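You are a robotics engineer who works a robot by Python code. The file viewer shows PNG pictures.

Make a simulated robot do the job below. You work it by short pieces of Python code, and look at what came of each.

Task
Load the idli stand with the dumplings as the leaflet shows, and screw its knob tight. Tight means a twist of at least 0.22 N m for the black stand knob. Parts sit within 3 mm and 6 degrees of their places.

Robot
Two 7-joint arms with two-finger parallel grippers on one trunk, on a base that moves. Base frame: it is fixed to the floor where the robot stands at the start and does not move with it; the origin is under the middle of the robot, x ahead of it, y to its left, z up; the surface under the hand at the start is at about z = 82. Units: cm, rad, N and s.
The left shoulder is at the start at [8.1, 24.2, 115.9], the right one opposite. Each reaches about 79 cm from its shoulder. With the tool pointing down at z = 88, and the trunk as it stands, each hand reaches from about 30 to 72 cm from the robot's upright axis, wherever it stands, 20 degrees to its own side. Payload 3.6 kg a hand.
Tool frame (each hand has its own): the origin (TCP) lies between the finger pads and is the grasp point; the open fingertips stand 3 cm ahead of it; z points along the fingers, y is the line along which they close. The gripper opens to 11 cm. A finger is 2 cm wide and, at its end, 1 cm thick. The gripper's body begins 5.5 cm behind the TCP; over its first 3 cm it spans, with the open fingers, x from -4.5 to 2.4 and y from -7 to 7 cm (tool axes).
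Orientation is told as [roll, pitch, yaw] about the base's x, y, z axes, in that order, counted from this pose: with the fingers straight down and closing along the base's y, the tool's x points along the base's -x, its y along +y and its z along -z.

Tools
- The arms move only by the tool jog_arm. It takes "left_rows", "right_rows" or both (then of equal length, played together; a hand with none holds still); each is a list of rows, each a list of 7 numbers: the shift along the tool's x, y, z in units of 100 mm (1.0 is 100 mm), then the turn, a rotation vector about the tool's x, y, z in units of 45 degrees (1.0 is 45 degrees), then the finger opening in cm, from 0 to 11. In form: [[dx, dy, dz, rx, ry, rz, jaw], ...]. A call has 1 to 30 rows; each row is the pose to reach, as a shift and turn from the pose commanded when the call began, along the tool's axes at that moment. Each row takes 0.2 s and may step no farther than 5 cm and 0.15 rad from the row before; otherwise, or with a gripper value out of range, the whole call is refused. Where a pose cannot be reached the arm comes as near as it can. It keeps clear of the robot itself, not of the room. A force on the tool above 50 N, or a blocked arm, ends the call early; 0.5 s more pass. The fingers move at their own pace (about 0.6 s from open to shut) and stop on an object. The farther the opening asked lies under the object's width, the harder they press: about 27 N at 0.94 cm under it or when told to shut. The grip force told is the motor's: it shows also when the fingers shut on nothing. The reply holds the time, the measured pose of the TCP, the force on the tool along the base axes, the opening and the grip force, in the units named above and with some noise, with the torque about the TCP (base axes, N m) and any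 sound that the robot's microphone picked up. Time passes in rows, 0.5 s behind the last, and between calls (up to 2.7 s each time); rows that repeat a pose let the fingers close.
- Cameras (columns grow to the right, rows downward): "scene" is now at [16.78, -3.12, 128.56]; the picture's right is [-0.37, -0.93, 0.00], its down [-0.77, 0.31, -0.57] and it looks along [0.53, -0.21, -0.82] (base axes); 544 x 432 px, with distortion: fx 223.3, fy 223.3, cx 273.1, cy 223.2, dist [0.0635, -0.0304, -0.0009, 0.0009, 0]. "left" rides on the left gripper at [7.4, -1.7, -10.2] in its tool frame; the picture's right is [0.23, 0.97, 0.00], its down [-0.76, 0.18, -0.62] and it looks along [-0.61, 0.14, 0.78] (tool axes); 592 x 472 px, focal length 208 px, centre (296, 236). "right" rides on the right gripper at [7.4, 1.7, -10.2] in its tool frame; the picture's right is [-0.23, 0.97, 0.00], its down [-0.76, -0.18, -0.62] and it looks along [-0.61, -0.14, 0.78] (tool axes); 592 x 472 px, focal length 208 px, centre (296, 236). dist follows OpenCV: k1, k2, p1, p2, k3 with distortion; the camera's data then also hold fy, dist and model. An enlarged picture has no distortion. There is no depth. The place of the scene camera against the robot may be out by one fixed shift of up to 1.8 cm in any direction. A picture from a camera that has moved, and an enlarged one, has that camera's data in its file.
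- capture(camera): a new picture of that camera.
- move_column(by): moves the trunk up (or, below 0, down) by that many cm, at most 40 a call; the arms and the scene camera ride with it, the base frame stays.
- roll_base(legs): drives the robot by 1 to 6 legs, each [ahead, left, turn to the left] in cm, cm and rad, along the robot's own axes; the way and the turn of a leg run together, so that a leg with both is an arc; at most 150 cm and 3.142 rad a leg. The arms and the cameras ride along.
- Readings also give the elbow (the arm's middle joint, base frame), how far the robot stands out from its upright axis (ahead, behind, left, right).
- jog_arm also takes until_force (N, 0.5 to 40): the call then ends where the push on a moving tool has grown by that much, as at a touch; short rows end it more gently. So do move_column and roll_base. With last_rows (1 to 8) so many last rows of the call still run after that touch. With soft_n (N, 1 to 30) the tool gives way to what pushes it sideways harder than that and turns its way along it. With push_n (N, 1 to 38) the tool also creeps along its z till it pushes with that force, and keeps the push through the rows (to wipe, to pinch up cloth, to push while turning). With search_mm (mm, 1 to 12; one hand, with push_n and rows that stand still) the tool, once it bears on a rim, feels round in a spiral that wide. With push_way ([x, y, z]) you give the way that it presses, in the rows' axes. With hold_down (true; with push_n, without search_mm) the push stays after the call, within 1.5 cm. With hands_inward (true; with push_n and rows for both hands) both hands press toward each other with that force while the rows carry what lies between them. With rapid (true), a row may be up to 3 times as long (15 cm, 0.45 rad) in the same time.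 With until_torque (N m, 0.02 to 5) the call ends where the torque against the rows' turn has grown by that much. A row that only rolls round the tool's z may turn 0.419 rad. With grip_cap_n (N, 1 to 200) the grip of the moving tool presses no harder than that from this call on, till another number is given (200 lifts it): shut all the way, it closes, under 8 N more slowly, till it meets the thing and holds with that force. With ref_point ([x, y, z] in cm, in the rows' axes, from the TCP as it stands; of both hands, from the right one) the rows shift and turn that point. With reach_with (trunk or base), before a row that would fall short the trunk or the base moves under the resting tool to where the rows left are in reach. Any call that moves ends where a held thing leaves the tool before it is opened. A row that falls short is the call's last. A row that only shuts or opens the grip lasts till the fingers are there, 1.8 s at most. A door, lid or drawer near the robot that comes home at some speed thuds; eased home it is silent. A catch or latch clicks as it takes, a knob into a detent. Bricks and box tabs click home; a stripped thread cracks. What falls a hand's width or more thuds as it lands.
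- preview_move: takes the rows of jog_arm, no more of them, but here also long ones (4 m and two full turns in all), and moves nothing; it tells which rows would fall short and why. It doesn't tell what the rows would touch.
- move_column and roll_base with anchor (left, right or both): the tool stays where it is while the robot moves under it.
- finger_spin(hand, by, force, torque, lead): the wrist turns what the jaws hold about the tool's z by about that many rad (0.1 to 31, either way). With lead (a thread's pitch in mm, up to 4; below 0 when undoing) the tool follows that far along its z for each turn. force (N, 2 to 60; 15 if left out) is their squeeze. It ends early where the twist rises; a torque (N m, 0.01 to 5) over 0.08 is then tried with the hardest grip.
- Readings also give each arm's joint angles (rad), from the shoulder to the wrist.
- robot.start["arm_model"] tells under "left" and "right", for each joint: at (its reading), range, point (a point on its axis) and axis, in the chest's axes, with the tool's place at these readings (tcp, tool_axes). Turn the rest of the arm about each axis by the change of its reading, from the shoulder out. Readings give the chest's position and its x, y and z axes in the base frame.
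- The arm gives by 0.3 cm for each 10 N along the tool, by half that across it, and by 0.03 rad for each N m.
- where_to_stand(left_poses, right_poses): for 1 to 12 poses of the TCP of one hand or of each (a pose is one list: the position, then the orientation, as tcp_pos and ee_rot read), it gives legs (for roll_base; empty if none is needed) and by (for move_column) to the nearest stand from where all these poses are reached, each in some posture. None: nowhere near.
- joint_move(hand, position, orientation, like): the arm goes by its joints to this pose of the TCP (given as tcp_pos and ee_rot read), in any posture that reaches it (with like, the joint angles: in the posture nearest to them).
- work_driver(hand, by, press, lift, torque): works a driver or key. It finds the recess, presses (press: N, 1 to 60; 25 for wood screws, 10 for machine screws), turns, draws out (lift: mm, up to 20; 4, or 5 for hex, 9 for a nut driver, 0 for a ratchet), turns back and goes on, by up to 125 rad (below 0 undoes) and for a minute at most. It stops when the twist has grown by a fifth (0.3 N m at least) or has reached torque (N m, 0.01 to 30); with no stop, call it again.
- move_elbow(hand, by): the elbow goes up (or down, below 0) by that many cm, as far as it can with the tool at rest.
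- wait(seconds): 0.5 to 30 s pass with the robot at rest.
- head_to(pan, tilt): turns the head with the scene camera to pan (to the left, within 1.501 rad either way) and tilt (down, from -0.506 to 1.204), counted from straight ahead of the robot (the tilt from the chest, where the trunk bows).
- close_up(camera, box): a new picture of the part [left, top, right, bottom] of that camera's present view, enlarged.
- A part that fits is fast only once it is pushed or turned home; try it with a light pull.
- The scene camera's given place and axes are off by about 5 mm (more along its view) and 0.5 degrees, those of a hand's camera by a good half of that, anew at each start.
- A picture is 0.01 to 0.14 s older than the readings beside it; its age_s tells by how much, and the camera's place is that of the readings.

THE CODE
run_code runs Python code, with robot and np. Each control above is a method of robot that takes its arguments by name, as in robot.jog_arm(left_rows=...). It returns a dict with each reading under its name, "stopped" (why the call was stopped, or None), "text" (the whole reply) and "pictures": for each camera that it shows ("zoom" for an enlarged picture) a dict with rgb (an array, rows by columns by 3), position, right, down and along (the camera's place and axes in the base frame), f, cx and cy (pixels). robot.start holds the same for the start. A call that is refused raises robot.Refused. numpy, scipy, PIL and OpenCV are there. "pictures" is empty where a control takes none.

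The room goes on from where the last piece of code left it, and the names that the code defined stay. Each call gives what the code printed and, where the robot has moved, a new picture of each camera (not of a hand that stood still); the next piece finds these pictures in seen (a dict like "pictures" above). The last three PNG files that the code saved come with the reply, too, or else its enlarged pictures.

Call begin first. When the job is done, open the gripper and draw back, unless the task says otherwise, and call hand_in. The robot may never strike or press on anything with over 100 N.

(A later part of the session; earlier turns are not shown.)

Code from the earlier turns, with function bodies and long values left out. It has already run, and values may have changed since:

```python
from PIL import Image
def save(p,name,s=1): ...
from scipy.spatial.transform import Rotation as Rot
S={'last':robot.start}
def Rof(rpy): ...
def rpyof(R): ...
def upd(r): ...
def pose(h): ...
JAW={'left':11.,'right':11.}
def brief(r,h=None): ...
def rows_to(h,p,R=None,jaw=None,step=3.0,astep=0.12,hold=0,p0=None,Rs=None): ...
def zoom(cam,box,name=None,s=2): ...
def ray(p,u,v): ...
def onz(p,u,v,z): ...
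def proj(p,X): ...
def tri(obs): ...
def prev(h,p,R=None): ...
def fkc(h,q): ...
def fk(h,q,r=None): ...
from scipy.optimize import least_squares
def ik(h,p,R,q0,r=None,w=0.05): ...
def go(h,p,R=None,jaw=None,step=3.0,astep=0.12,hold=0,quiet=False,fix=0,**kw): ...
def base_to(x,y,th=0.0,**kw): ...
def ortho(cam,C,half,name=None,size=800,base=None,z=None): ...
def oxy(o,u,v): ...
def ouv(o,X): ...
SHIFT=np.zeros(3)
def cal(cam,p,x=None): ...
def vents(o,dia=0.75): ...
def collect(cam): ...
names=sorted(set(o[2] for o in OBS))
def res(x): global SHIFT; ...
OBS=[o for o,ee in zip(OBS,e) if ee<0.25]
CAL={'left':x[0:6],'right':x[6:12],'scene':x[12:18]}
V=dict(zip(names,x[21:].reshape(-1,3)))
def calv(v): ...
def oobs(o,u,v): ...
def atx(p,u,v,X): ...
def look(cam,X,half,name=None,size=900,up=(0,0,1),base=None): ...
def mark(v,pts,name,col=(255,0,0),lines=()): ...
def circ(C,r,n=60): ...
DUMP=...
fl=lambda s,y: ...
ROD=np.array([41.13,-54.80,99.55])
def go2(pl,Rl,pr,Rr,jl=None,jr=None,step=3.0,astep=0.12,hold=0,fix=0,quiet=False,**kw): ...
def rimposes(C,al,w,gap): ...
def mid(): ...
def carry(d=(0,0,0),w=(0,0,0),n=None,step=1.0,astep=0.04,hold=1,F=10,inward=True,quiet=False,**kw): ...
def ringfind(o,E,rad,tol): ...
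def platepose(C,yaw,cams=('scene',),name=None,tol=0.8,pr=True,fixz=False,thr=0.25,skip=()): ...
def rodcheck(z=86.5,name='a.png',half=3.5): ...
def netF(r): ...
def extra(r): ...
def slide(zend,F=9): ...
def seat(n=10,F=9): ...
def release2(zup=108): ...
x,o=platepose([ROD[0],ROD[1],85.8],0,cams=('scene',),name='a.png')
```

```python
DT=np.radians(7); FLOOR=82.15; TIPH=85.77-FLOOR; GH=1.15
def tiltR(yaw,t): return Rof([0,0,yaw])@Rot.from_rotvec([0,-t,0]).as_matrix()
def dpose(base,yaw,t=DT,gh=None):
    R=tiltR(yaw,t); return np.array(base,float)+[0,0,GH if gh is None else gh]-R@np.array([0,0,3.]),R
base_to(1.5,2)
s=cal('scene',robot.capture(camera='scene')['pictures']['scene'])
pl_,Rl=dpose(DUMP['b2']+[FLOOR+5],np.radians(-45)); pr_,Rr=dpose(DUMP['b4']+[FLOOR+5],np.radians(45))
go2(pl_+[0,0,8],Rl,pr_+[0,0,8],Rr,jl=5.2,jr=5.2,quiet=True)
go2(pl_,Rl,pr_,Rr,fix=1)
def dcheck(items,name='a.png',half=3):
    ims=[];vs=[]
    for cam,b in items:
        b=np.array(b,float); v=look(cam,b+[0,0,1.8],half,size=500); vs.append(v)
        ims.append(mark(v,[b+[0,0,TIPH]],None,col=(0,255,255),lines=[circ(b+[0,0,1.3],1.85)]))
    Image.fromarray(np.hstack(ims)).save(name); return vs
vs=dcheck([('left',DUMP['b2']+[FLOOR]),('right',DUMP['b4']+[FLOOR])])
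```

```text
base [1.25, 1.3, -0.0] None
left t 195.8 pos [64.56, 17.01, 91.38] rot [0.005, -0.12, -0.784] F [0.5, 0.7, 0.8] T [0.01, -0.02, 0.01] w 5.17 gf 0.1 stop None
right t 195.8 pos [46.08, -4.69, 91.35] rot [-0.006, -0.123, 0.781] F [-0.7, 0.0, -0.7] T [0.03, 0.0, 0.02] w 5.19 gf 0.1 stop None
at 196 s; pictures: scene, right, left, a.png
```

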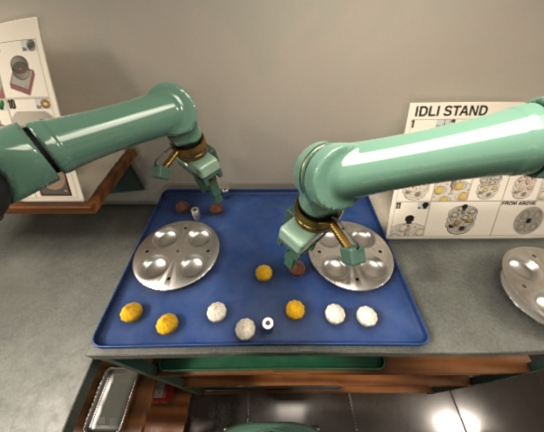

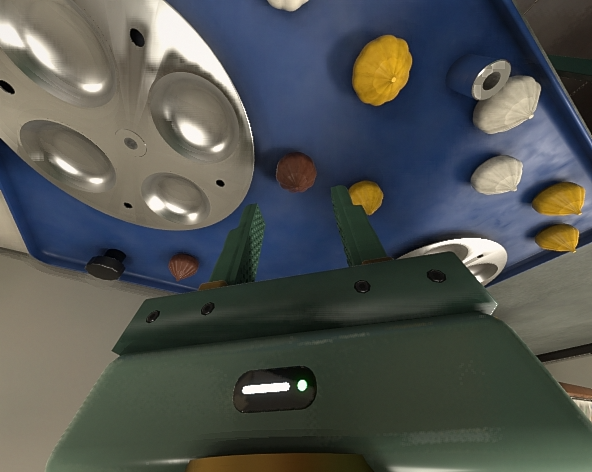

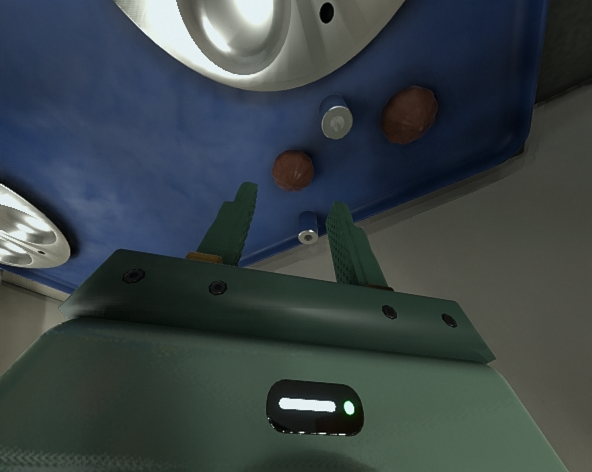

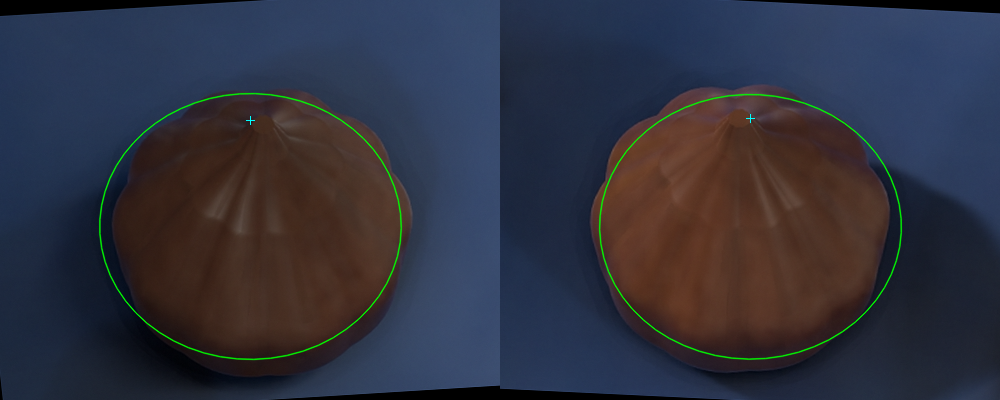

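```python
def still(h,jaw,n=1,**kw):
    JAW[h]=jaw; r=upd(robot.jog_arm(**{h+'_rows':[[0,0,0,0,0,0,jaw]]*n},**kw)); extra(r); return r
HELD={}
def grab(h,xy,yaw,t=DT):
    p,R=dpose(list(xy[:2])+[FLOOR],yaw,t)
    r=go(h,p,R,step=.8,until_force=4,quiet=True)
    if r['stopped']: brief(r,h); return False
    if abs(pose(h)[0][2]-p[2])>0.1 or np.linalg.norm(pose(h)[0]-p)>0.2: go(h,p,R,hold=1,quiet=True)
    r=still(h,0,1,grip_cap_n=3); r=still(h,0,3); brief(r,h)
    pp,RR=pose(h); b=RR.T@(np.r_[xy[:2],FLOOR]-pp); b[1]=0
    HELD[h]=dict(b=b,up=RR.T@np.array([0,0,1.])); print('base in tool',b)
    r=go(h,pp+[0,0,5],RR,step=1,quiet=True); brief(r,h); return True
b2=onz(vs[0],262,124,85.77); b4=onz(vs[1],238,117,85.77); print(b2,b4)
grab('left',b2,np.radians(-45)); grab('right',b4,np.radians(45))
def heldbase(h): p,R=pose(h); return p+R@HELD[h]['b']
vs=dcheck([('left',heldbase('left')),('right',heldbase('right'))])
```

```text
[64.85 16.55 85.77] [46.37 -4.3  85.77]
left t 201.6 pos [64.4, 16.69, 86.18] rot [0.002, -0.117, -0.783] F [0.9, 0.1, 1.7] T [-0.01, -0.05, 0.03] w 3.46 gf 2.5 stop None
base in tool [0.06 0.   4.05]
left t 203.3 pos [64.7, 16.94, 91.05] rot [0.002, -0.117, -0.783] F [-0.2, -0.7, 0.8] T [0.03, 0.02, -0.03] w 3.46 gf 2.3 stop None
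right t 209.3 pos [46.08, -4.43, 86.24] rot [0.0, -0.115, 0.781] F [-0.8, -0.4, 2.1] T [-0.02, 0.01, 0.01] w 3.39 gf 2.6 stop None
base in tool [0.17 0.   4.1 ]
right t 210.7 pos [46.05, -4.66, 91.26] rot [-0.001, -0.116, 0.781] F [-0.8, -0.2, 0.0] T [-0.03, -0.01, 0.01] w 3.39 gf 2.4 stop None
at 211 s; pictures: scene, right, left, a.png
```

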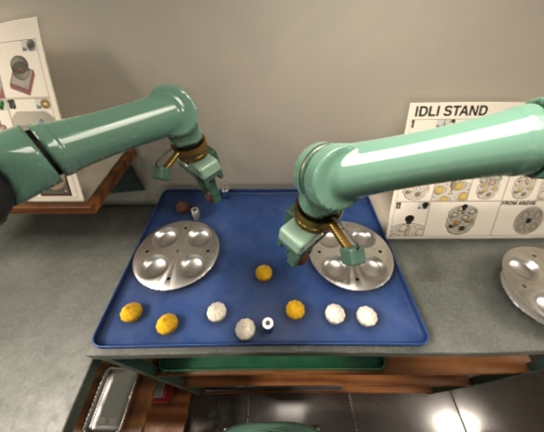

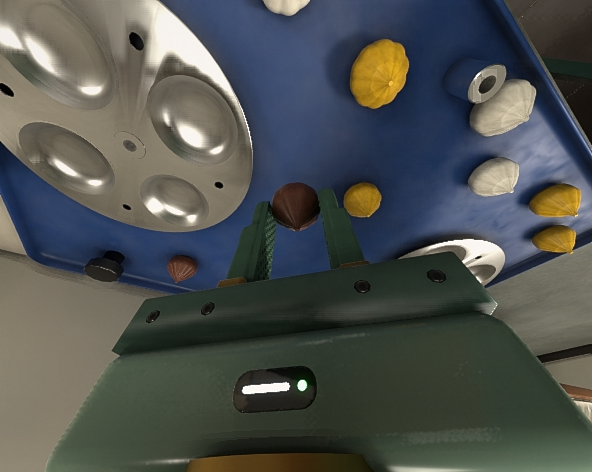

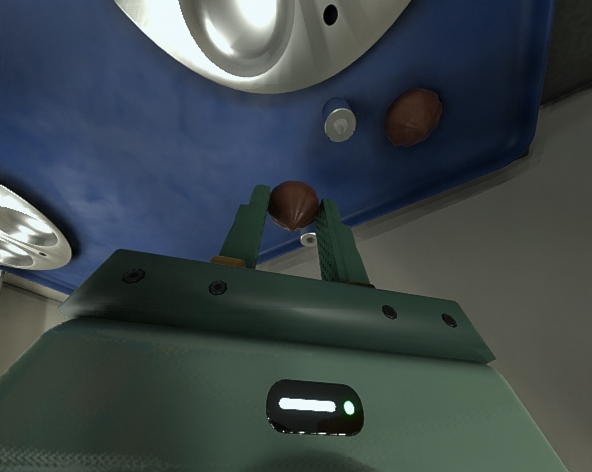

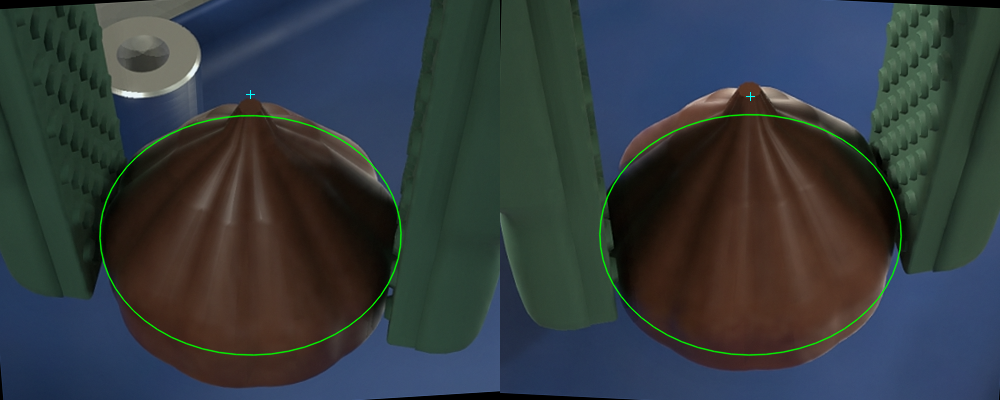

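```python
def refine(h,v,u,w,pz=None):
    p,R=pz or pose(h); b=p+R@HELD[h]['b']; X=onz(v,u,w,b[2]+TIPH)-[0,0,TIPH]
    HELD[h]['b']=R.T@(X-p); print(h,'base in tool',HELD[h]['b'])
refine('left',vs[0],250,105); refine('right',vs[1],250,90)
def park(z=107,yl=-90,yr=90,dy=17):
    bx,by,bt=S['last']['robot x, y, heading']
    go2([bx+45,by+dy,z],tiltR(np.radians(yl),DT),[bx+45,by-dy,z],tiltR(np.radians(yr),DT),quiet=True)
def up(h,z):
    p,R=pose(h); return go(h,[p[0],p[1],z],R,quiet=True)
def cup(P,k): a=P[5]+np.pi/4+k*np.pi/2; return np.array([P[0]+5.735*np.cos(a),P[1]+5.735*np.sin(a),P[2]]),a
def wrap(a): return (a+np.pi)%(2*np.pi)-np.pi
def target(h,C,a,clear):
    """pose with the held dumpling over C and the fingertips `clear` above the plate"""
    R=tiltR(a-np.pi,DT); p=C-R@HELD[h]['b']; p[2]=C[2]+clear-(R@np.array([0,0,3.]))[2]; return p,R
def converge(h,p,R,tol=0.09,n=5,ztol=0.1,gain=0.8):
    for i in range(n):
        pp,RR=pose(h); e=p+R@np.array([0,0,3.])-(pp+RR@np.array([0,0,3.]))
        if np.linalg.norm(e[:2])<tol and abs(e[2])<ztol: break
        r=go(h,pp+gain*e,RR,hold=1,quiet=True)
    pp,RR=pose(h); e=p+R@np.array([0,0,3.])-(pp+RR@np.array([0,0,3.])); print(h,'err',e,'iters',i); return e
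def hover(h,P,k):
    C,a=cup(P,k); p,R=target(h,C,a,2.0); u=np.array([np.cos(a),np.sin(a),0])
    go(h,np.r_[(p+3*u)[:2],max(107,p[2]+6)],R,quiet=True)
    r=go(h,p+[0,0,1.5]+0.5*u,R,step=2,until_force=4,quiet=True)
    if r['stopped']: brief(r,h); return False
    go(h,p,R,quiet=True); converge(h,p,R); return True
def cupview(h,P,k,name='a.png'):
    C,a=cup(P,k); ims=[]; vs=[]
    for cam in (h,'scene'):
        b=heldbase(h); v=look(cam,C+[0,0,1],4.2,size=560); vs.append(v)
        ims.append(mark(v,[b+[0,0,TIPH]],None,col=(0,255,255),lines=[circ(C,3.09)]))
    Image.fromarray(np.hstack(ims)).save(name); return vs
up('left',100); up('right',100); park(107,-45,90,20)
base_to(-4,-54.8)
P1,o=platepose([ROD[0],ROD[1],85.8],0,fixz=True,pr=False)
hover('left',P1,1); vs=cupview('left',P1,1)
```

```text
left base in tool [ 0.21 -0.03  4.03]
right base in tool [ 0.09 -0.02  4.11]
base [-3.71, -54.38, 0.009] None

plate [ 41.08 -54.78  85.8 ] tilt deg [-0. -0.] yaw deg -0.51 n 3 res 0.012
left err [ 0.15 -0.03  0.07] iters 4
at 230 s; pictures: scene, right, left, a.png
```

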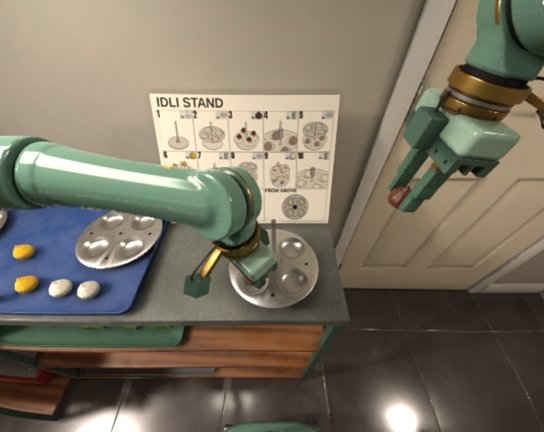

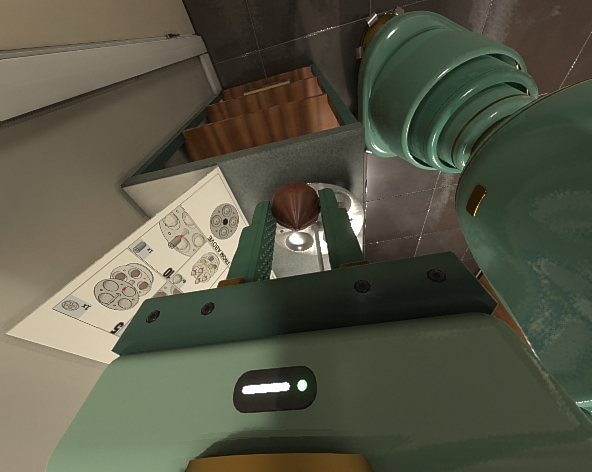

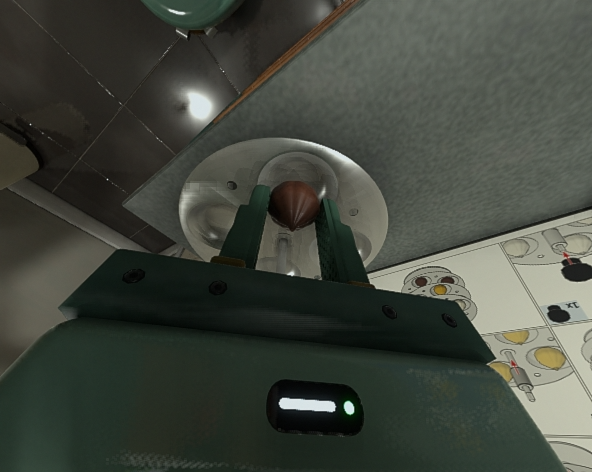

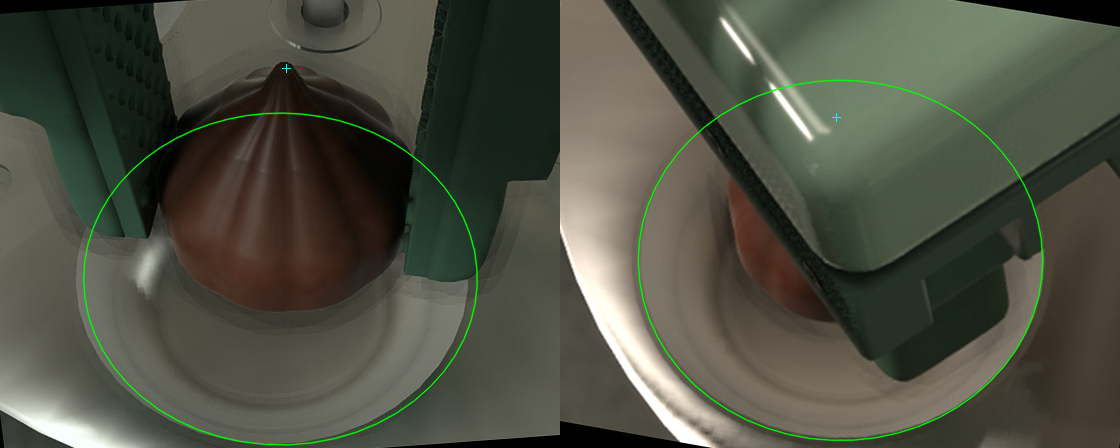

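```python
def bias(h,P,k):
    C,a=cup(P,k); b=robot.capture(camera=h)['pictures'][h]; out=[]
    for s in (-1,1):
        E=np.array([P[0]+7.01*np.cos(a+s*np.pi/4),P[1]+7.01*np.sin(a+s*np.pi/4),P[2]])
        o=ortho(h,E,1.5,size=120,base=b); X,sc=ringfind(o,E,0.375,0.45); out.append((X-E,sc))
    print('vent offsets',[(d[:2],round(float(sc),2)) for d,sc in out])
    good=[d for d,sc in out if sc>0.2]
    if len(good)==2 and np.linalg.norm(good[0]-good[1])>0.2: good=[max(out,key=lambda t:t[1])[0]]
    return np.mean(good,0) if good else np.zeros(3)
def setdown(h,P,k,clear=0.22):
    C,a=cup(P,k); d=bias(h,P,k); p,R=target(h,C+d,a,clear+0.25); u=np.array([np.cos(a),np.sin(a),0])
    r=go(h,p,R,step=.3,hold=1,quiet=True); converge(h,p,R,n=7,ztol=.15)
    p,R=target(h,C+d,a,clear); pp,RR=pose(h); go(h,[pp[0],pp[1],p[2]],RR,step=.15,hold=2,quiet=True)
    e=converge(h,p,R,tol=.13,n=6,ztol=.12); r=S['last']; print('F',r[h+'_wrist_force'])
    if np.linalg.norm(e[:2])>0.2: return False
    w=r[h+'_grip_width']; JAW[h]=w+0.75
    r=upd(robot.jog_arm(**{h+'_rows':[[0,0,0,0,0,0,w+0.4]]*2+[[0,0,0,0,0,0,w+0.75]]*2})); extra(r)
    pp,RR=pose(h); go(h,pp+[0,0,3.2],RR,step=.7,quiet=True)
    go(h,np.r_[(pp+4*u)[:2],max(107,pp[2]+8)],RR,quiet=True); return True
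def dumpcheck(P,ks,name='a.png',cams=('scene',)):
    ims=[]; vs=[]
    for cam in cams:
        b=robot.capture(camera=cam)['pictures'][cam]
        for k in ks:
            C,a=cup(P,k); v=look(cam,C+[0,0,.5],3.6,size=430,base=b); vs.append(v); B=C-[0,0,1.35]
            ims.append(mark(v,[B+[0,0,TIPH]],None,col=(0,255,255),lines=[circ(C,3.09),circ(B+[0,0,1.2],1.85)]))
    if len(ims)>=4: Image.fromarray(np.vstack([np.hstack(ims[:len(ims)//2]),np.hstack(ims[len(ims)//2:])])).save(name)
    else: Image.fromarray(np.hstack(ims)).save(name)
    return vs
print(setdown('left',P1,1))
vs=dumpcheck(P1,[1],cams=('left',)); park(107,-90,135,20); vs=dumpcheck(P1,[1],'b.png')
```

```text
vent offsets [(array([0.02, 0.16]), 0.36), (array([0.05, 0.17]), 0.89)]
left err [-0.07  0.04  0.02] iters 6
left err [-0.04 -0.01  0.11] iters 1
F [0.9, -0.9, -0.4]
True
at 243 s; pictures: scene, right, left, a.png, b.png
```

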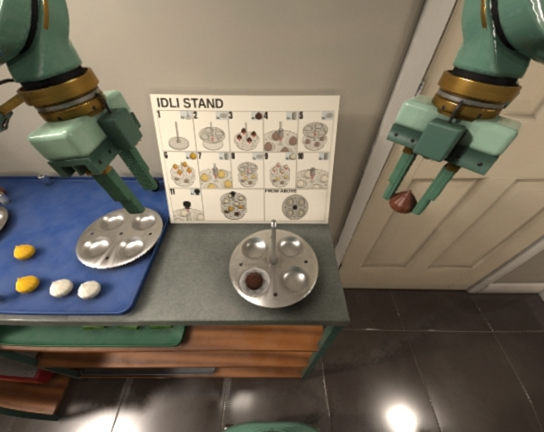

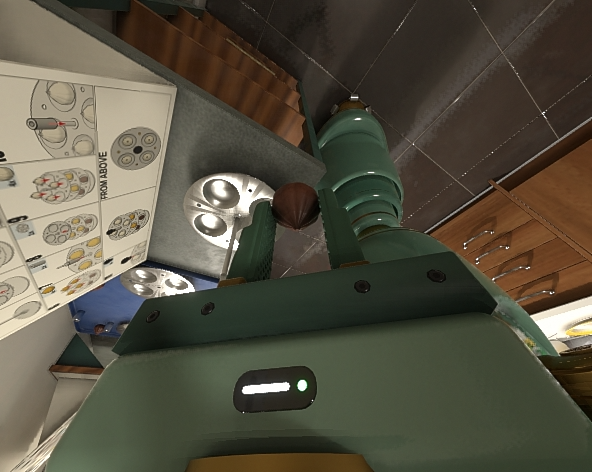

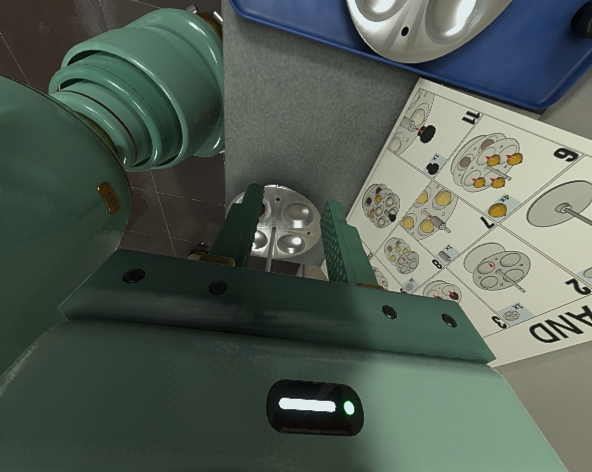

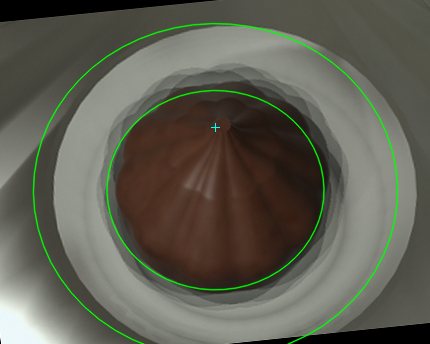

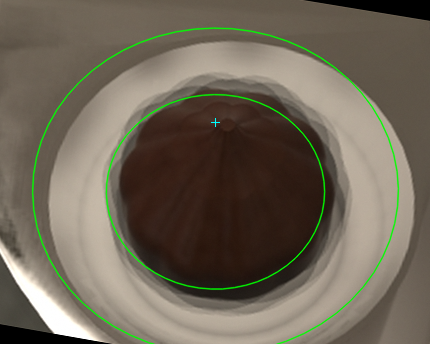

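```python
P1b,o=platepose([ROD[0],ROD[1],85.8],0,name='a.png'); vs=dumpcheck(P1b,[1,3],'b.png')
```

```text
scene 0 [0.01 0.5  0.  ] 0.41;   scene 1 [-0.42  0.03  0.  ] 1.35;   scene 2 [ 0.02 -0.42  0.  ] 1.64;   scene 3 [0.47 0.04 0.  ] 1.88;
plate [ 41.1  -54.76  85.88] tilt deg [0.13 0.03] yaw deg 3.76 n 4 res 0.006
at 243 s; pictures: a.png, b.png
```

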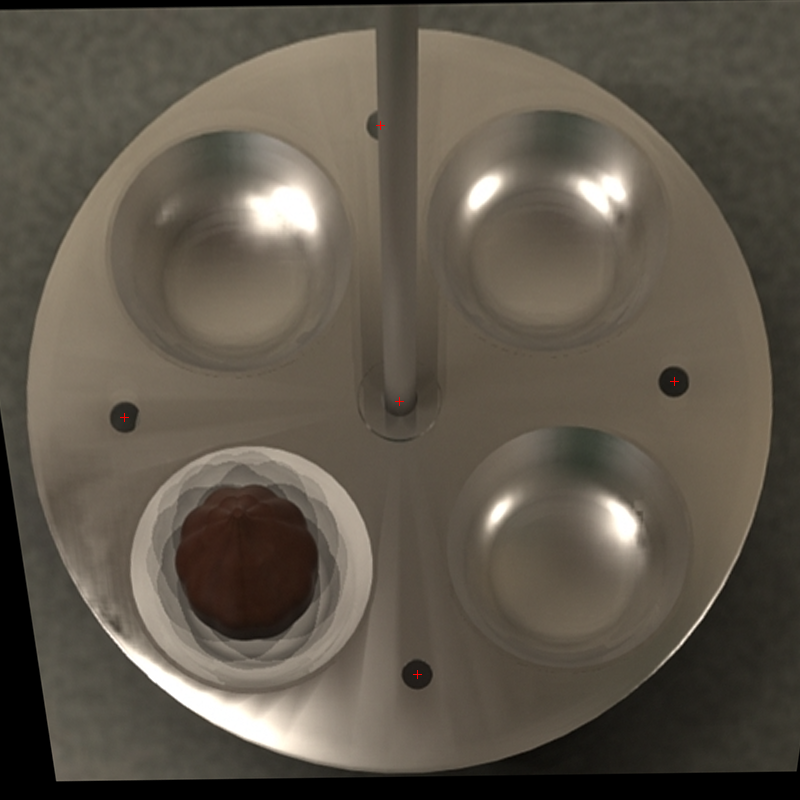

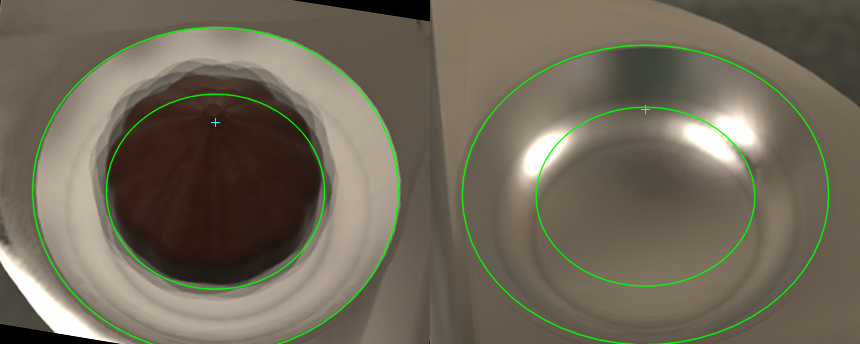

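```python
P1=P1b.copy(); P1[2]=85.82
go('left',[40,-45,104],tiltR(np.radians(-90),np.radians(20)),jaw=11,quiet=True); upd(robot.wait(seconds=.5))
vs=dumpcheck(P1,[1],'a.png',cams=('scene','left'))
x,o=platepose([ROD[0],ROD[1],85.8],0.06,cams=('scene',),pr=False)
```

```text
plate [ 41.1  -54.76  85.86] tilt deg [0.17 0.04] yaw deg 3.81 n 4 res 0.01
at 245 s; pictures: scene, left, a.png
```

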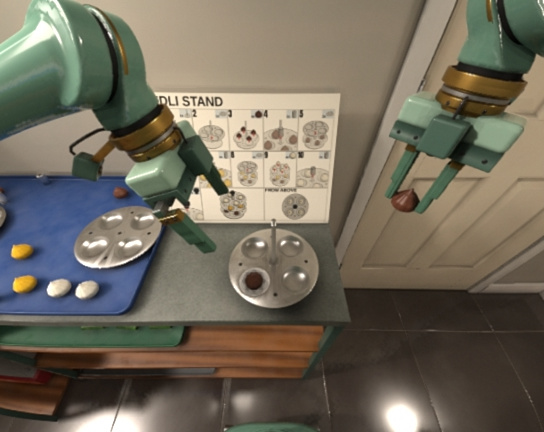

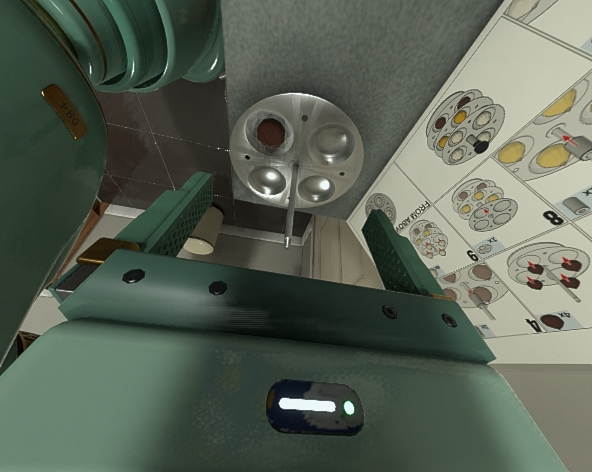

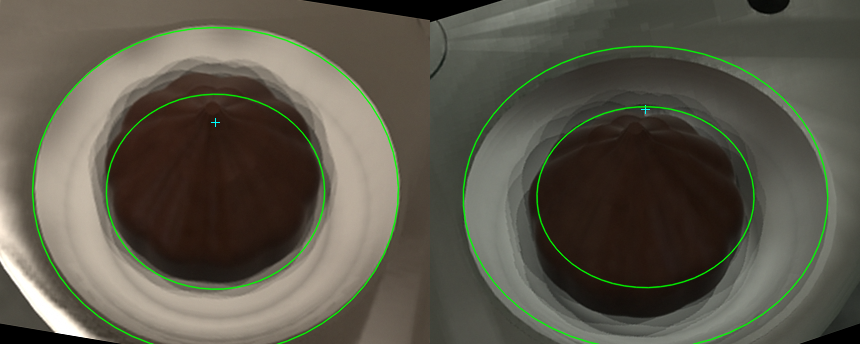

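```python
X,e=tri([(vs[0],213,109),(vs[1],204,117)]); print(X,e,X-cup(P1,1)[0])
park(107,-90,135,20)
hover('right',P1,3); vs=cupview('right',P1,3); print(bias('right',P1,3))
```

```text
[ 37.   -50.89  88.07] [0.03, 0.03] [0.21 0.1  2.25]
right err [-0.05 -0.02 -0.03] iters 3
vent offsets [(array([0.11, 0.08]), 0.97), (array([0.05, 0.04]), 3.68)]
[0.08 0.06 0.  ]
at 257 s; pictures: scene, right, left, a.png
```

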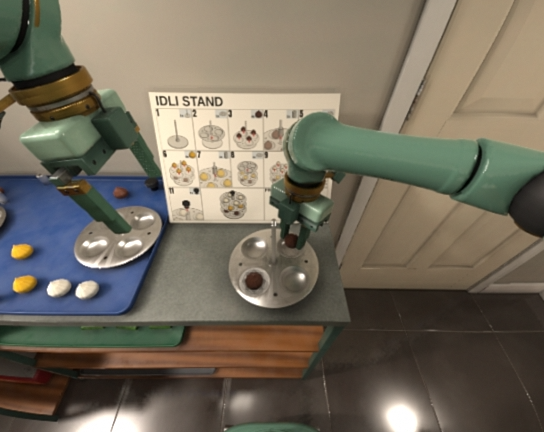

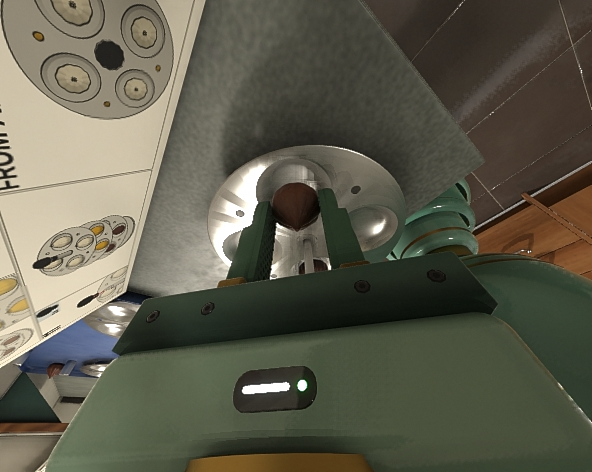

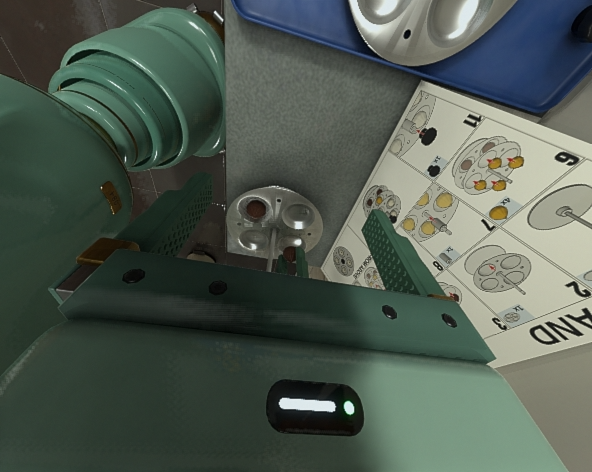

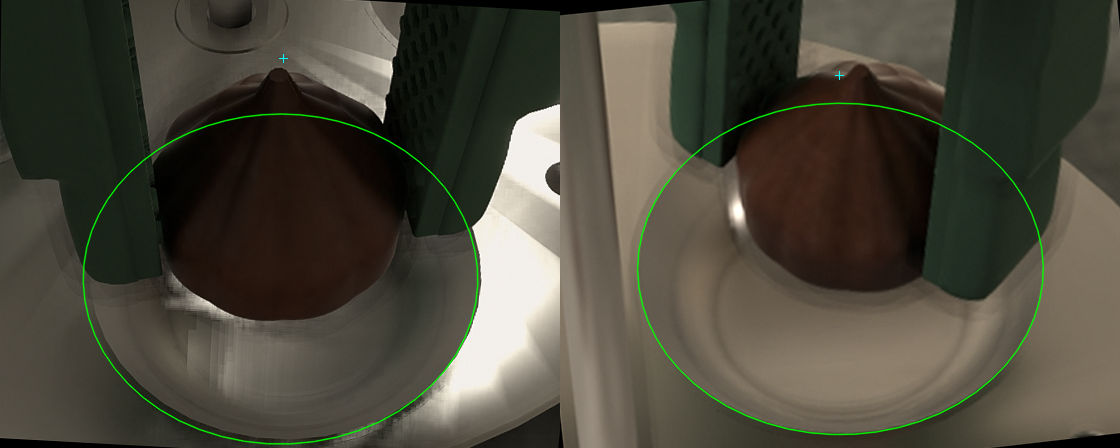

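```python
p,R=pose('right'); X,e=tri([(vs[0],279,75),(vs[1],297,68)]); print(X,e,X-heldbase('right'), R.T@(X-[0,0,TIPH]-p), HELD['right'])
v=look('right',heldbase('right')+[0,0,1.8],3,size=500); b=heldbase('right'); im1=mark(v,[b+[0,0,TIPH]],None,col=(0,255,255),lines=[circ(b+[0,0,1.3],1.85)])
Image.fromarray(im1).save('a.png'); brief(S['last'],'right')
```

```text
[ 45.58 -58.79  90.33] [0.02, 0.02] [ 0.12 -0.26  3.59] [0.36 0.1  4.1 ] {'b': array([ 0.09, -0.02,  4.11]), 'up': array([-0.11,  0.  , -0.99])}
right t 257.3 pos [45.76, -58.8, 90.83] rot [0.003, -0.12, 2.421] F [-0.5, -0.3, -0.9] T [0.02, -0.01, 0.01] w 3.39 gf 2.2 stop None
at 257 s; pictures: a.png
```

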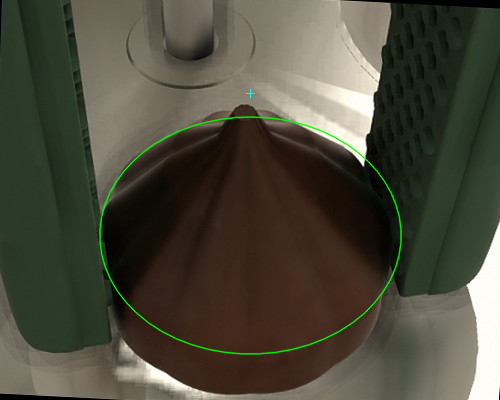

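```python
r=robot.capture(camera='right'); print(list(r.keys()))
for i in range(4):
    for h in ('right','left'):
        c=robot.capture(camera=h)['pictures'][h]; p,R=pose(h); A_=np.array([c['right'],c['down'],c['along']]).T
        with np.printoptions(precision=3): print(h,R.T@(c['position']-p),(R.T@A_)[:,2],p,c['age_s'])
    upd(robot.wait(seconds=.5))
```

```text
['stopped', 'text', 'taken', 'pictures']
right [  7.43    1.694 -10.158] [-0.606 -0.139  0.783] [ 45.76 -58.8   90.83] 0.024
left [  7.227  -1.868 -10.15 ] [-0.607  0.139  0.782] [ 41.15 -34.32 106.81] 0.017
right [  7.43    1.708 -10.157] [-0.606 -0.139  0.783] [ 45.77 -58.8   90.83] 0.033
left [  7.227  -1.868 -10.15 ] [-0.607  0.139  0.782] [ 41.15 -34.32 106.81] 0.026
right [  7.43    1.708 -10.157] [-0.606 -0.139  0.783] [ 45.77 -58.8   90.82] 0.042
left [  7.227  -1.868 -10.15 ] [-0.607  0.139  0.782] [ 41.15 -34.32 106.81] 0.035
right [  7.43    1.708 -10.157] [-0.606 -0.139  0.783] [ 45.77 -58.8   90.82] 0.018
left [  7.227  -1.868 -10.15 ] [-0.607  0.139  0.782] [ 41.15 -34.32 106.81] 0.044
at 259 s; pictures: scene
```

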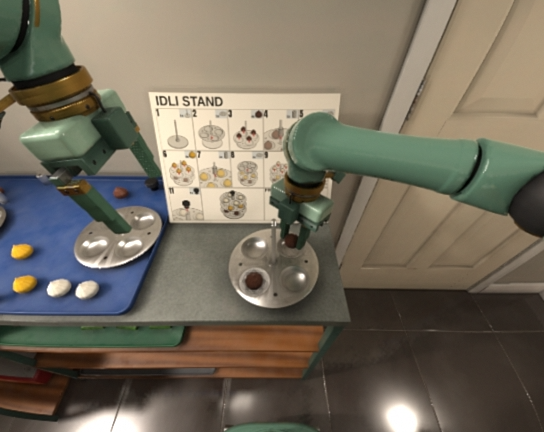

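```python
TC={31.5:([47.97,11.83,102.12],[-0.005,0.001,0.005]),33.4:([50.06,22.04,98.1],[0.002,0.003,0.002]),35.8:([57.76,4.85,99.9],[0.002,0.001,0.002]),38.3:([52.3,20.08,100.03],[0.001,-0.004,-0.803]),40.7:([50.0,15.01,99.92],[-0.001,-0.003,-1.577]),43.6:([55.14,-1.84,102.25],[0.003,0.003,-1.566]),46.0:([58.05,11.76,100.94],[-0.003,0.003,-2.299]),48.1:([57.95,13.96,100.74],[0.003,-0.005,-3.002]),51.7:([51.89,14.2,100.16],[0.004,0.401,-1.566]),54.9:([49.95,15.87,98.93],[-0.001,-0.302,-0.503]),
59.7:([43.91,-17.79,105.94],[-0.002,-0.005,1.57]),61.7:([48.2,-10.17,98.76],[0.001,0.006,1.572]),63.7:([53.89,-0.14,101.15],[-0.002,0.0,1.571]),66.2:([55.99,-5.96,101.11],[0.001,-0.002,2.297]),68.9:([56.03,-3.98,100.97],[0.003,0.0,2.998]),71.8:([49.95,-8.09,99.96],[-0.002,0.0,2.005]),75.1:([50.08,-10.18,100.06],[0.001,0.001,0.803]),77.6:([53.06,-13.94,97.85],[0.002,0.001,-0.006]),79.7:([57.64,-2.15,100.33],[-0.001,0,0]),81.8:([50.01,-9.93,98.65],[-0.001,-0.3,0.504]),85.1:([50.32,-7.8,100.25],[-0.002,0.395,1.567])}
done=set(); MT={'left':[],'right':[]}
for cam,z,n,uv,t in OBS:
    if cam!='scene' and t not in done:
        done.add(t); p,R=np.array(TC[t][0]),Rof(TC[t][1]); A_=np.array([z['right'],z['down'],z['along']]).T
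        MT[cam].append((R.T@(z['position']-p),R.T@A_))
        with np.printoptions(precision=3): print(cam,t,R.T@(z['position']-p),(R.T@A_)[:,2],(R.T@A_)[:,0])
```

```text
left 31.5 [  7.329  -1.863 -10.003] [-0.607  0.142  0.782] [ 0.225  0.974 -0.002]
left 33.4 [  7.384  -1.805 -10.182] [-0.609  0.141  0.78 ] [ 0.225  0.974 -0.001]
left 35.8 [  7.464  -1.705 -10.136] [-0.607  0.142  0.782] [ 0.227  0.974 -0.001]
left 38.3 [  7.388  -1.811 -10.201] [-0.607  0.142  0.782] [ 0.226  0.974 -0.002]
left 40.7 [  7.239  -1.775 -10.1  ] [-0.609  0.142  0.78 ] [ 0.226  0.974 -0.001]
left 43.6 [  7.239  -1.705 -10.193] [-0.608  0.142  0.782] [0.228 0.974 0.001]
left 46.0 [  7.215  -1.694 -10.083] [-0.609  0.141  0.781] [ 0.225  0.974 -0.   ]
left 48.1 [  7.313  -1.712 -10.172] [-0.607  0.14   0.783] [0.227 0.974 0.002]
left 51.7 [  7.198  -1.907 -10.12 ] [-0.606  0.142  0.782] [ 0.228  0.974 -0.001]
left 54.9 [  7.488  -1.847 -10.134] [-0.605  0.146  0.783] [ 0.23   0.973 -0.004]
right 59.7 [  7.431   1.554 -10.17 ] [-0.607 -0.14   0.783] [-0.225  0.974 -0.   ]
right 61.7 [  7.36    1.539 -10.264] [-0.607 -0.142  0.782] [-0.227  0.974  0.001]
right 63.7 [  7.47    1.541 -10.123] [-0.606 -0.141  0.782] [-0.228  0.974 -0.001]
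right 66.2 [  7.484   1.62  -10.173] [-0.609 -0.141  0.781] [-0.226  0.974 -0.001]
right 68.9 [  7.429   1.795 -10.095] [-0.608 -0.14   0.781] [-0.226  0.974 -0.002]
right 71.8 [  7.518   1.691 -10.243] [-0.607 -0.141  0.782] [-0.227  0.974 -0.   ]
right 75.1 [  7.357   1.688 -10.121] [-0.608 -0.142  0.781] [-0.228  0.974 -0.001]
right 77.6 [  7.4     1.726 -10.049] [-0.608 -0.144  0.781] [-0.229  0.973  0.001]
right 79.7 [  7.32    1.44  -10.251] [-0.607 -0.142  0.782] [-0.227  0.974  0.001]
right 81.8 [  7.29    1.557 -10.222] [-0.606 -0.142  0.782] [-0.228  0.974  0.   ]
right 85.1 [  7.385   1.579 -10.034] [-0.607 -0.14   0.782] [-0.226  0.974 -0.001]
at 259 s; pictures: none, as the robot has not moved
```

```python
MO={h:(np.mean([m[0] for m in MT[h]],0),Rot.from_matrix(np.array([m[1] for m in MT[h]])).mean().as_matrix()) for h in MT}
OBS0=list(OBS); SH0=SHIFT.copy()
for lam in (1,0.5,0):
    OBS=[]
    for cam,z,n,uv,t in OBS0:
        z=dict(z)
        if cam!='scene':
            p,R=np.array(TC[t][0]),Rof(TC[t][1]); z['position']=lam*(p+R@MO[cam][0])+(1-lam)*z['position']
            A_=lam*R@MO[cam][1]+(1-lam)*np.array([z['right'],z['down'],z['along']]).T; z['right'],z['down'],z['along']=A_.T
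        OBS.append((cam,z,n,uv,t))
    x0=np.r_[CAL['left'],CAL['right'],CAL['scene'],SH0,np.concatenate([V[n] for n in names])]
    s=least_squares(res,x0,loss='soft_l1'); rr=res(s.x)[:3*len(OBS)].reshape(-1,3)*.05
    print(lam,[(cam,np.sqrt((np.linalg.norm(rr[[o[0]==cam for o in OBS]],axis=1)**2).mean()).round(3)) for cam in CAL])
OBS=OBS0; SHIFT=SH0
```

```text
1 [('left', np.float64(0.08)), ('right', np.float64(0.068)), ('scene', np.float64(0.013))]
0.5 [('left', np.float64(0.052)), ('right', np.float64(0.058)), ('scene', np.float64(0.019))]
0 [('left', np.float64(0.076)), ('right', np.float64(0.096)), ('scene', np.float64(0.023))]
at 259 s; pictures: none, as the robot has not moved
```

```python
def ctool(h,pic):
    A_=np.array([pic['right'],pic['down'],pic['along']]).T; R=A_@MO[h][1].T
    R=Rot.from_matrix(R).as_matrix(); return np.array(pic['position'])-R@MO[h][0],R
def heldview(h):
    b=robot.capture(camera=h)['pictures'][h]; p,R=ctool(h,b); B=p+R@HELD[h]['b']
    v=look(h,B+[0,0,1.8],2.6,size=500,base=b); v['tool']=(p,R)
    return v,mark(v,[B+[0,0,TIPH]],None,col=(0,255,255))
def cuprel(h,P,k):
    """cup centre as seen in the present hand picture, and the tool pose of that picture"""
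    C,a=cup(P,k); b=robot.capture(camera=h)['pictures'][h]; rays=[]; scs=[]
    for s in (-1,1):
        E=np.array([P[0]+7.01*np.cos(a+s*np.pi/4),P[1]+7.01*np.sin(a+s*np.pi/4),P[2]])
        o=ortho(h,E,1.6,size=128,base=b); X,sc=ringfind(o,E,0.375,0.6); rays.append(ray(o['zc'],*proj(o['zc'],X))); scs.append(round(float(sc),2))
    def pts(z): return [o+d*(z-o[2])/d[2] for o,d in rays]
    zs=np.linspace(P[2]-.6,P[2]+.6,121); z=zs[np.argmin([abs(np.linalg.norm(np.subtract(*pts(z)))-7.01*2**.5) for z in zs])]
    ok=abs(z-P[2])<0.3 and min(scs)>0.15
    z2=0.5*(z+P[2]); A_,B_=pts(z2); m=(A_+B_)/2; t=(B_-A_)/np.linalg.norm(B_-A_); u=np.array([t[1],-t[0],0])
    Cs=m+u*(5.735-7.01/2**.5)
    return Cs,ctool(h,b),ok,(scs,round(z-P[2],2),np.degrees(wrap(np.arctan2(u[1],u[0])-a)).round(1))
def servo(h,P,k,clear,tol=0.08,ztol=0.1,n=8):
    for i in range(n+1):
        Cs,(p,R),ok,info=cuprel(h,P,k)
        e=Cs-(p+R@HELD[h]['b']); e[2]=Cs[2]+clear-(p+R@np.array([0,0,3.]))[2]
        if not ok: print('bad vents',info); return None
        if (np.linalg.norm(e[:2])<tol+0.01*i and abs(e[2])<ztol) or i==n: break
        g=np.array([.75,.75,.9 if abs(e[2])>ztol*.7 else 0]); pp,RR=pose(h); go(h,pp+g*e,RR,step=.4,hold=2,quiet=True)
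    print(h,'servo',e,i,info); return e
def setdown(h,P,k,clear=0.42):
    C,a=cup(P,k); u=np.array([np.cos(a),np.sin(a),0])
    if servo(h,P,k,clear+0.5,ztol=.2,tol=.15) is None: return False
    e=servo(h,P,k,clear)
    if e is None or np.linalg.norm(e[:2])>0.17: return False
    w=S['last'][h+'_grip_width']; JAW[h]=w+0.75
    r=upd(robot.jog_arm(**{h+'_rows':[[0,0,0,0,0,0,w+0.75]]*3})); extra(r)
    print('after',cuprel(h,P,k)[3])
    pp,RR=pose(h); go(h,pp+[0,0,3.2],RR,step=.7,quiet=True)
    go(h,np.r_[(pp+4*u)[:2],max(107,pp[2]+8)],RR,quiet=True); return True
p,R=ctool('right',robot.capture(camera='right')['pictures']['right'])
refine('right',v,245,112,(p,R))
print(setdown('right',P1,3))
park(107,-90,90,20); P1,o=platepose([ROD[0],ROD[1],85.82],P1[5],fixz=True,pr=False); vs=dumpcheck(P1,[1,3])
```

```text
right base in tool [ 0.28 -0.05  4.08]
right servo [ 0.01  0.02 -0.  ] 2 ([0.96, 3.34], np.float64(0.03), np.float64(0.2))
right servo [-0.04 -0.08 -0.03] 2 ([0.94, 3.35], np.float64(-0.04), np.float64(0.3))
after ([0.89, 3.45], np.float64(-0.18), np.float64(0.2))
True

plate [ 41.15 -54.73  85.82] tilt deg [0. 0.] yaw deg 3.74 n 4 res 0.011
at 269 s; pictures: scene, right, left, a.png
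```

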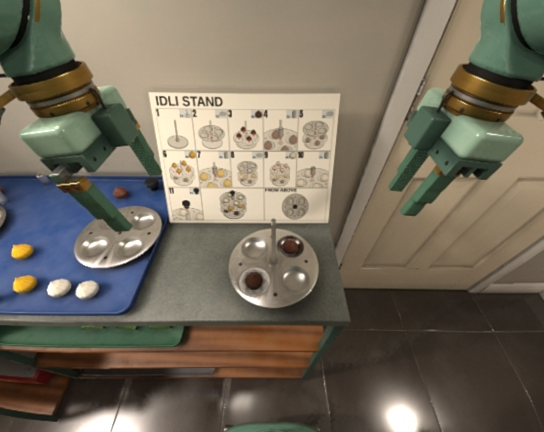

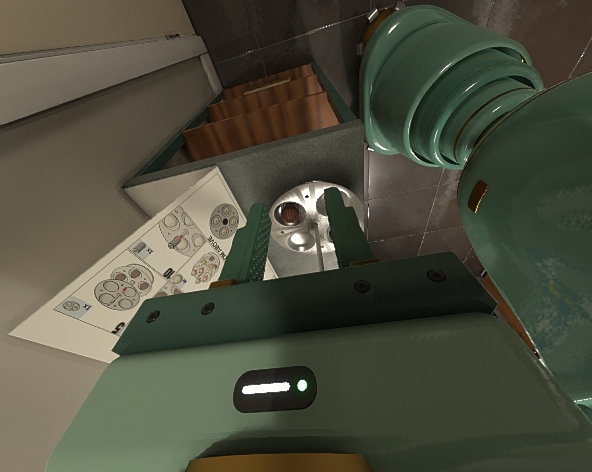

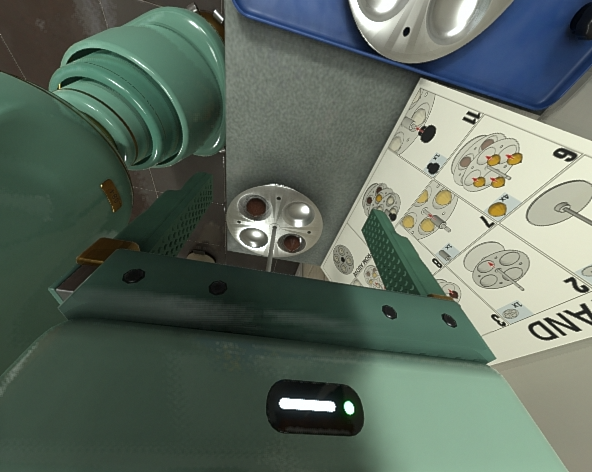

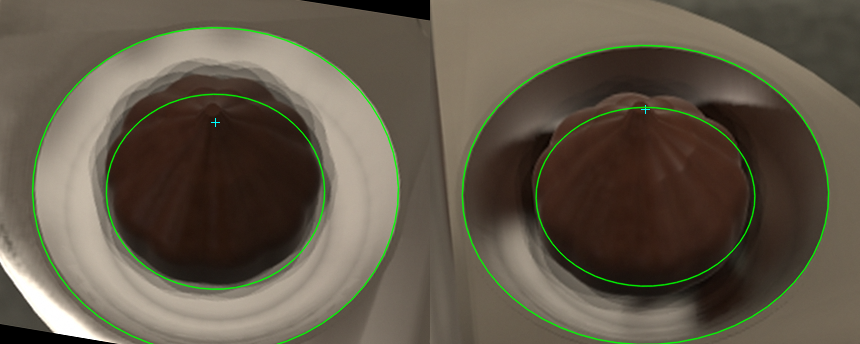

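```python
h='left'; R=tiltR(0,DT); HELD[h]=dict(b=np.array([0,0,3.])+R.T@np.array([0,0,-1.65]))
JAW[h]=4.8; hover(h,P1,1); e=servo(h,P1,1,0.9,tol=.15,ztol=.2); e=servo(h,P1,1,0.32)
r=still(h,0,1,grip_cap_n=3); r=still(h,0,3); brief(r,h)
pp,RR=pose(h); r=go(h,pp+[0,0,0.9],RR,step=.2,hold=2); print(cuprel(h,P1,1)[3])
v,im=heldview(h); Image.fromarray(im).save('a.png')
```

```text
left err [ 0.05 -0.05 -0.  ] iters 2
left servo [-0.1  -0.01 -0.08] 1 ([0.45, 1.24], np.float64(-0.04), np.float64(0.1))
left servo [ 0.    0.07 -0.08] 1 ([0.51, 1.09], np.float64(-0.14), np.float64(0.2))
left t 283.7 pos [36.43, -50.68, 89.28] rot [0.002, -0.122, -0.717] F [-0.4, -0.6, 2.6] T [-0.01, -0.03, -0.03] w 2.76 gf 2.1 stop None
left t 285.2 pos [36.57, -50.58, 90.16] rot [0.001, -0.122, -0.717] F [-1.0, 1.0, 5.0] T [0.03, 0.02, 0.01] w 1.27 gf 1.7 stop None
([0.36, 1.14], np.float64(-0.43), np.float64(-0.9))
at 285 s; pictures: scene, left, a.png
```

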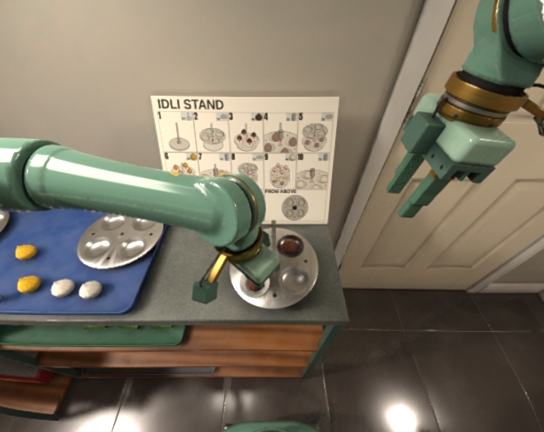

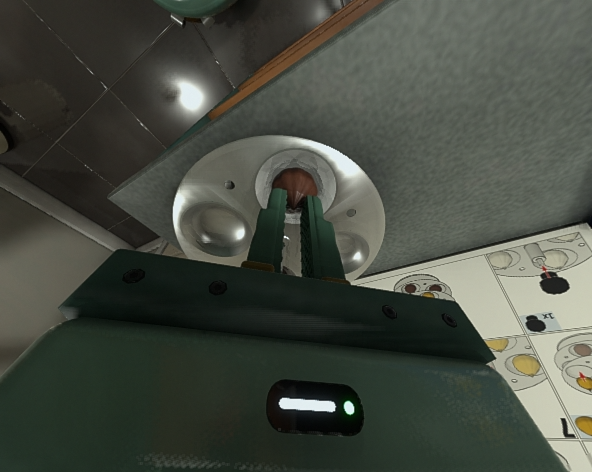

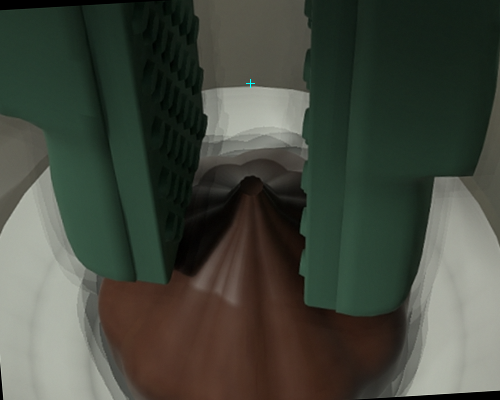

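```python
r=still(h,4.8,3); brief(r,h)
pp,RR=pose(h); go(h,pp+[0,0,2.5],RR,step=.7,quiet=True)
C,a=cup(P1,1); go(h,np.r_[(pp+4*np.array([np.cos(a),np.sin(a),0]))[:2],107],RR,quiet=True)
go('left',[40,-45,104],tiltR(np.radians(-90),np.radians(20)),jaw=11,quiet=True); upd(robot.wait(seconds=.5))
P1,o=platepose([ROD[0],ROD[1],85.82],P1[5],pr=False); P1[2]=85.82
vs=dumpcheck(P1,[1,3],'a.png',cams=('scene','left'))
```

```text
left t 286.2 pos [36.57, -50.61, 90.07] rot [0.001, -0.122, -0.717] F [0.9, -1.0, 0.0] T [0.0, 0.0, 0.0] w 4.75 gf 0.0 stop None

plate [ 41.14 -54.77  85.8 ] tilt deg [ 0.09 -0.35] yaw deg 2.87 n 3 res 0.0
at 292 s; pictures: scene, left, a.png
```

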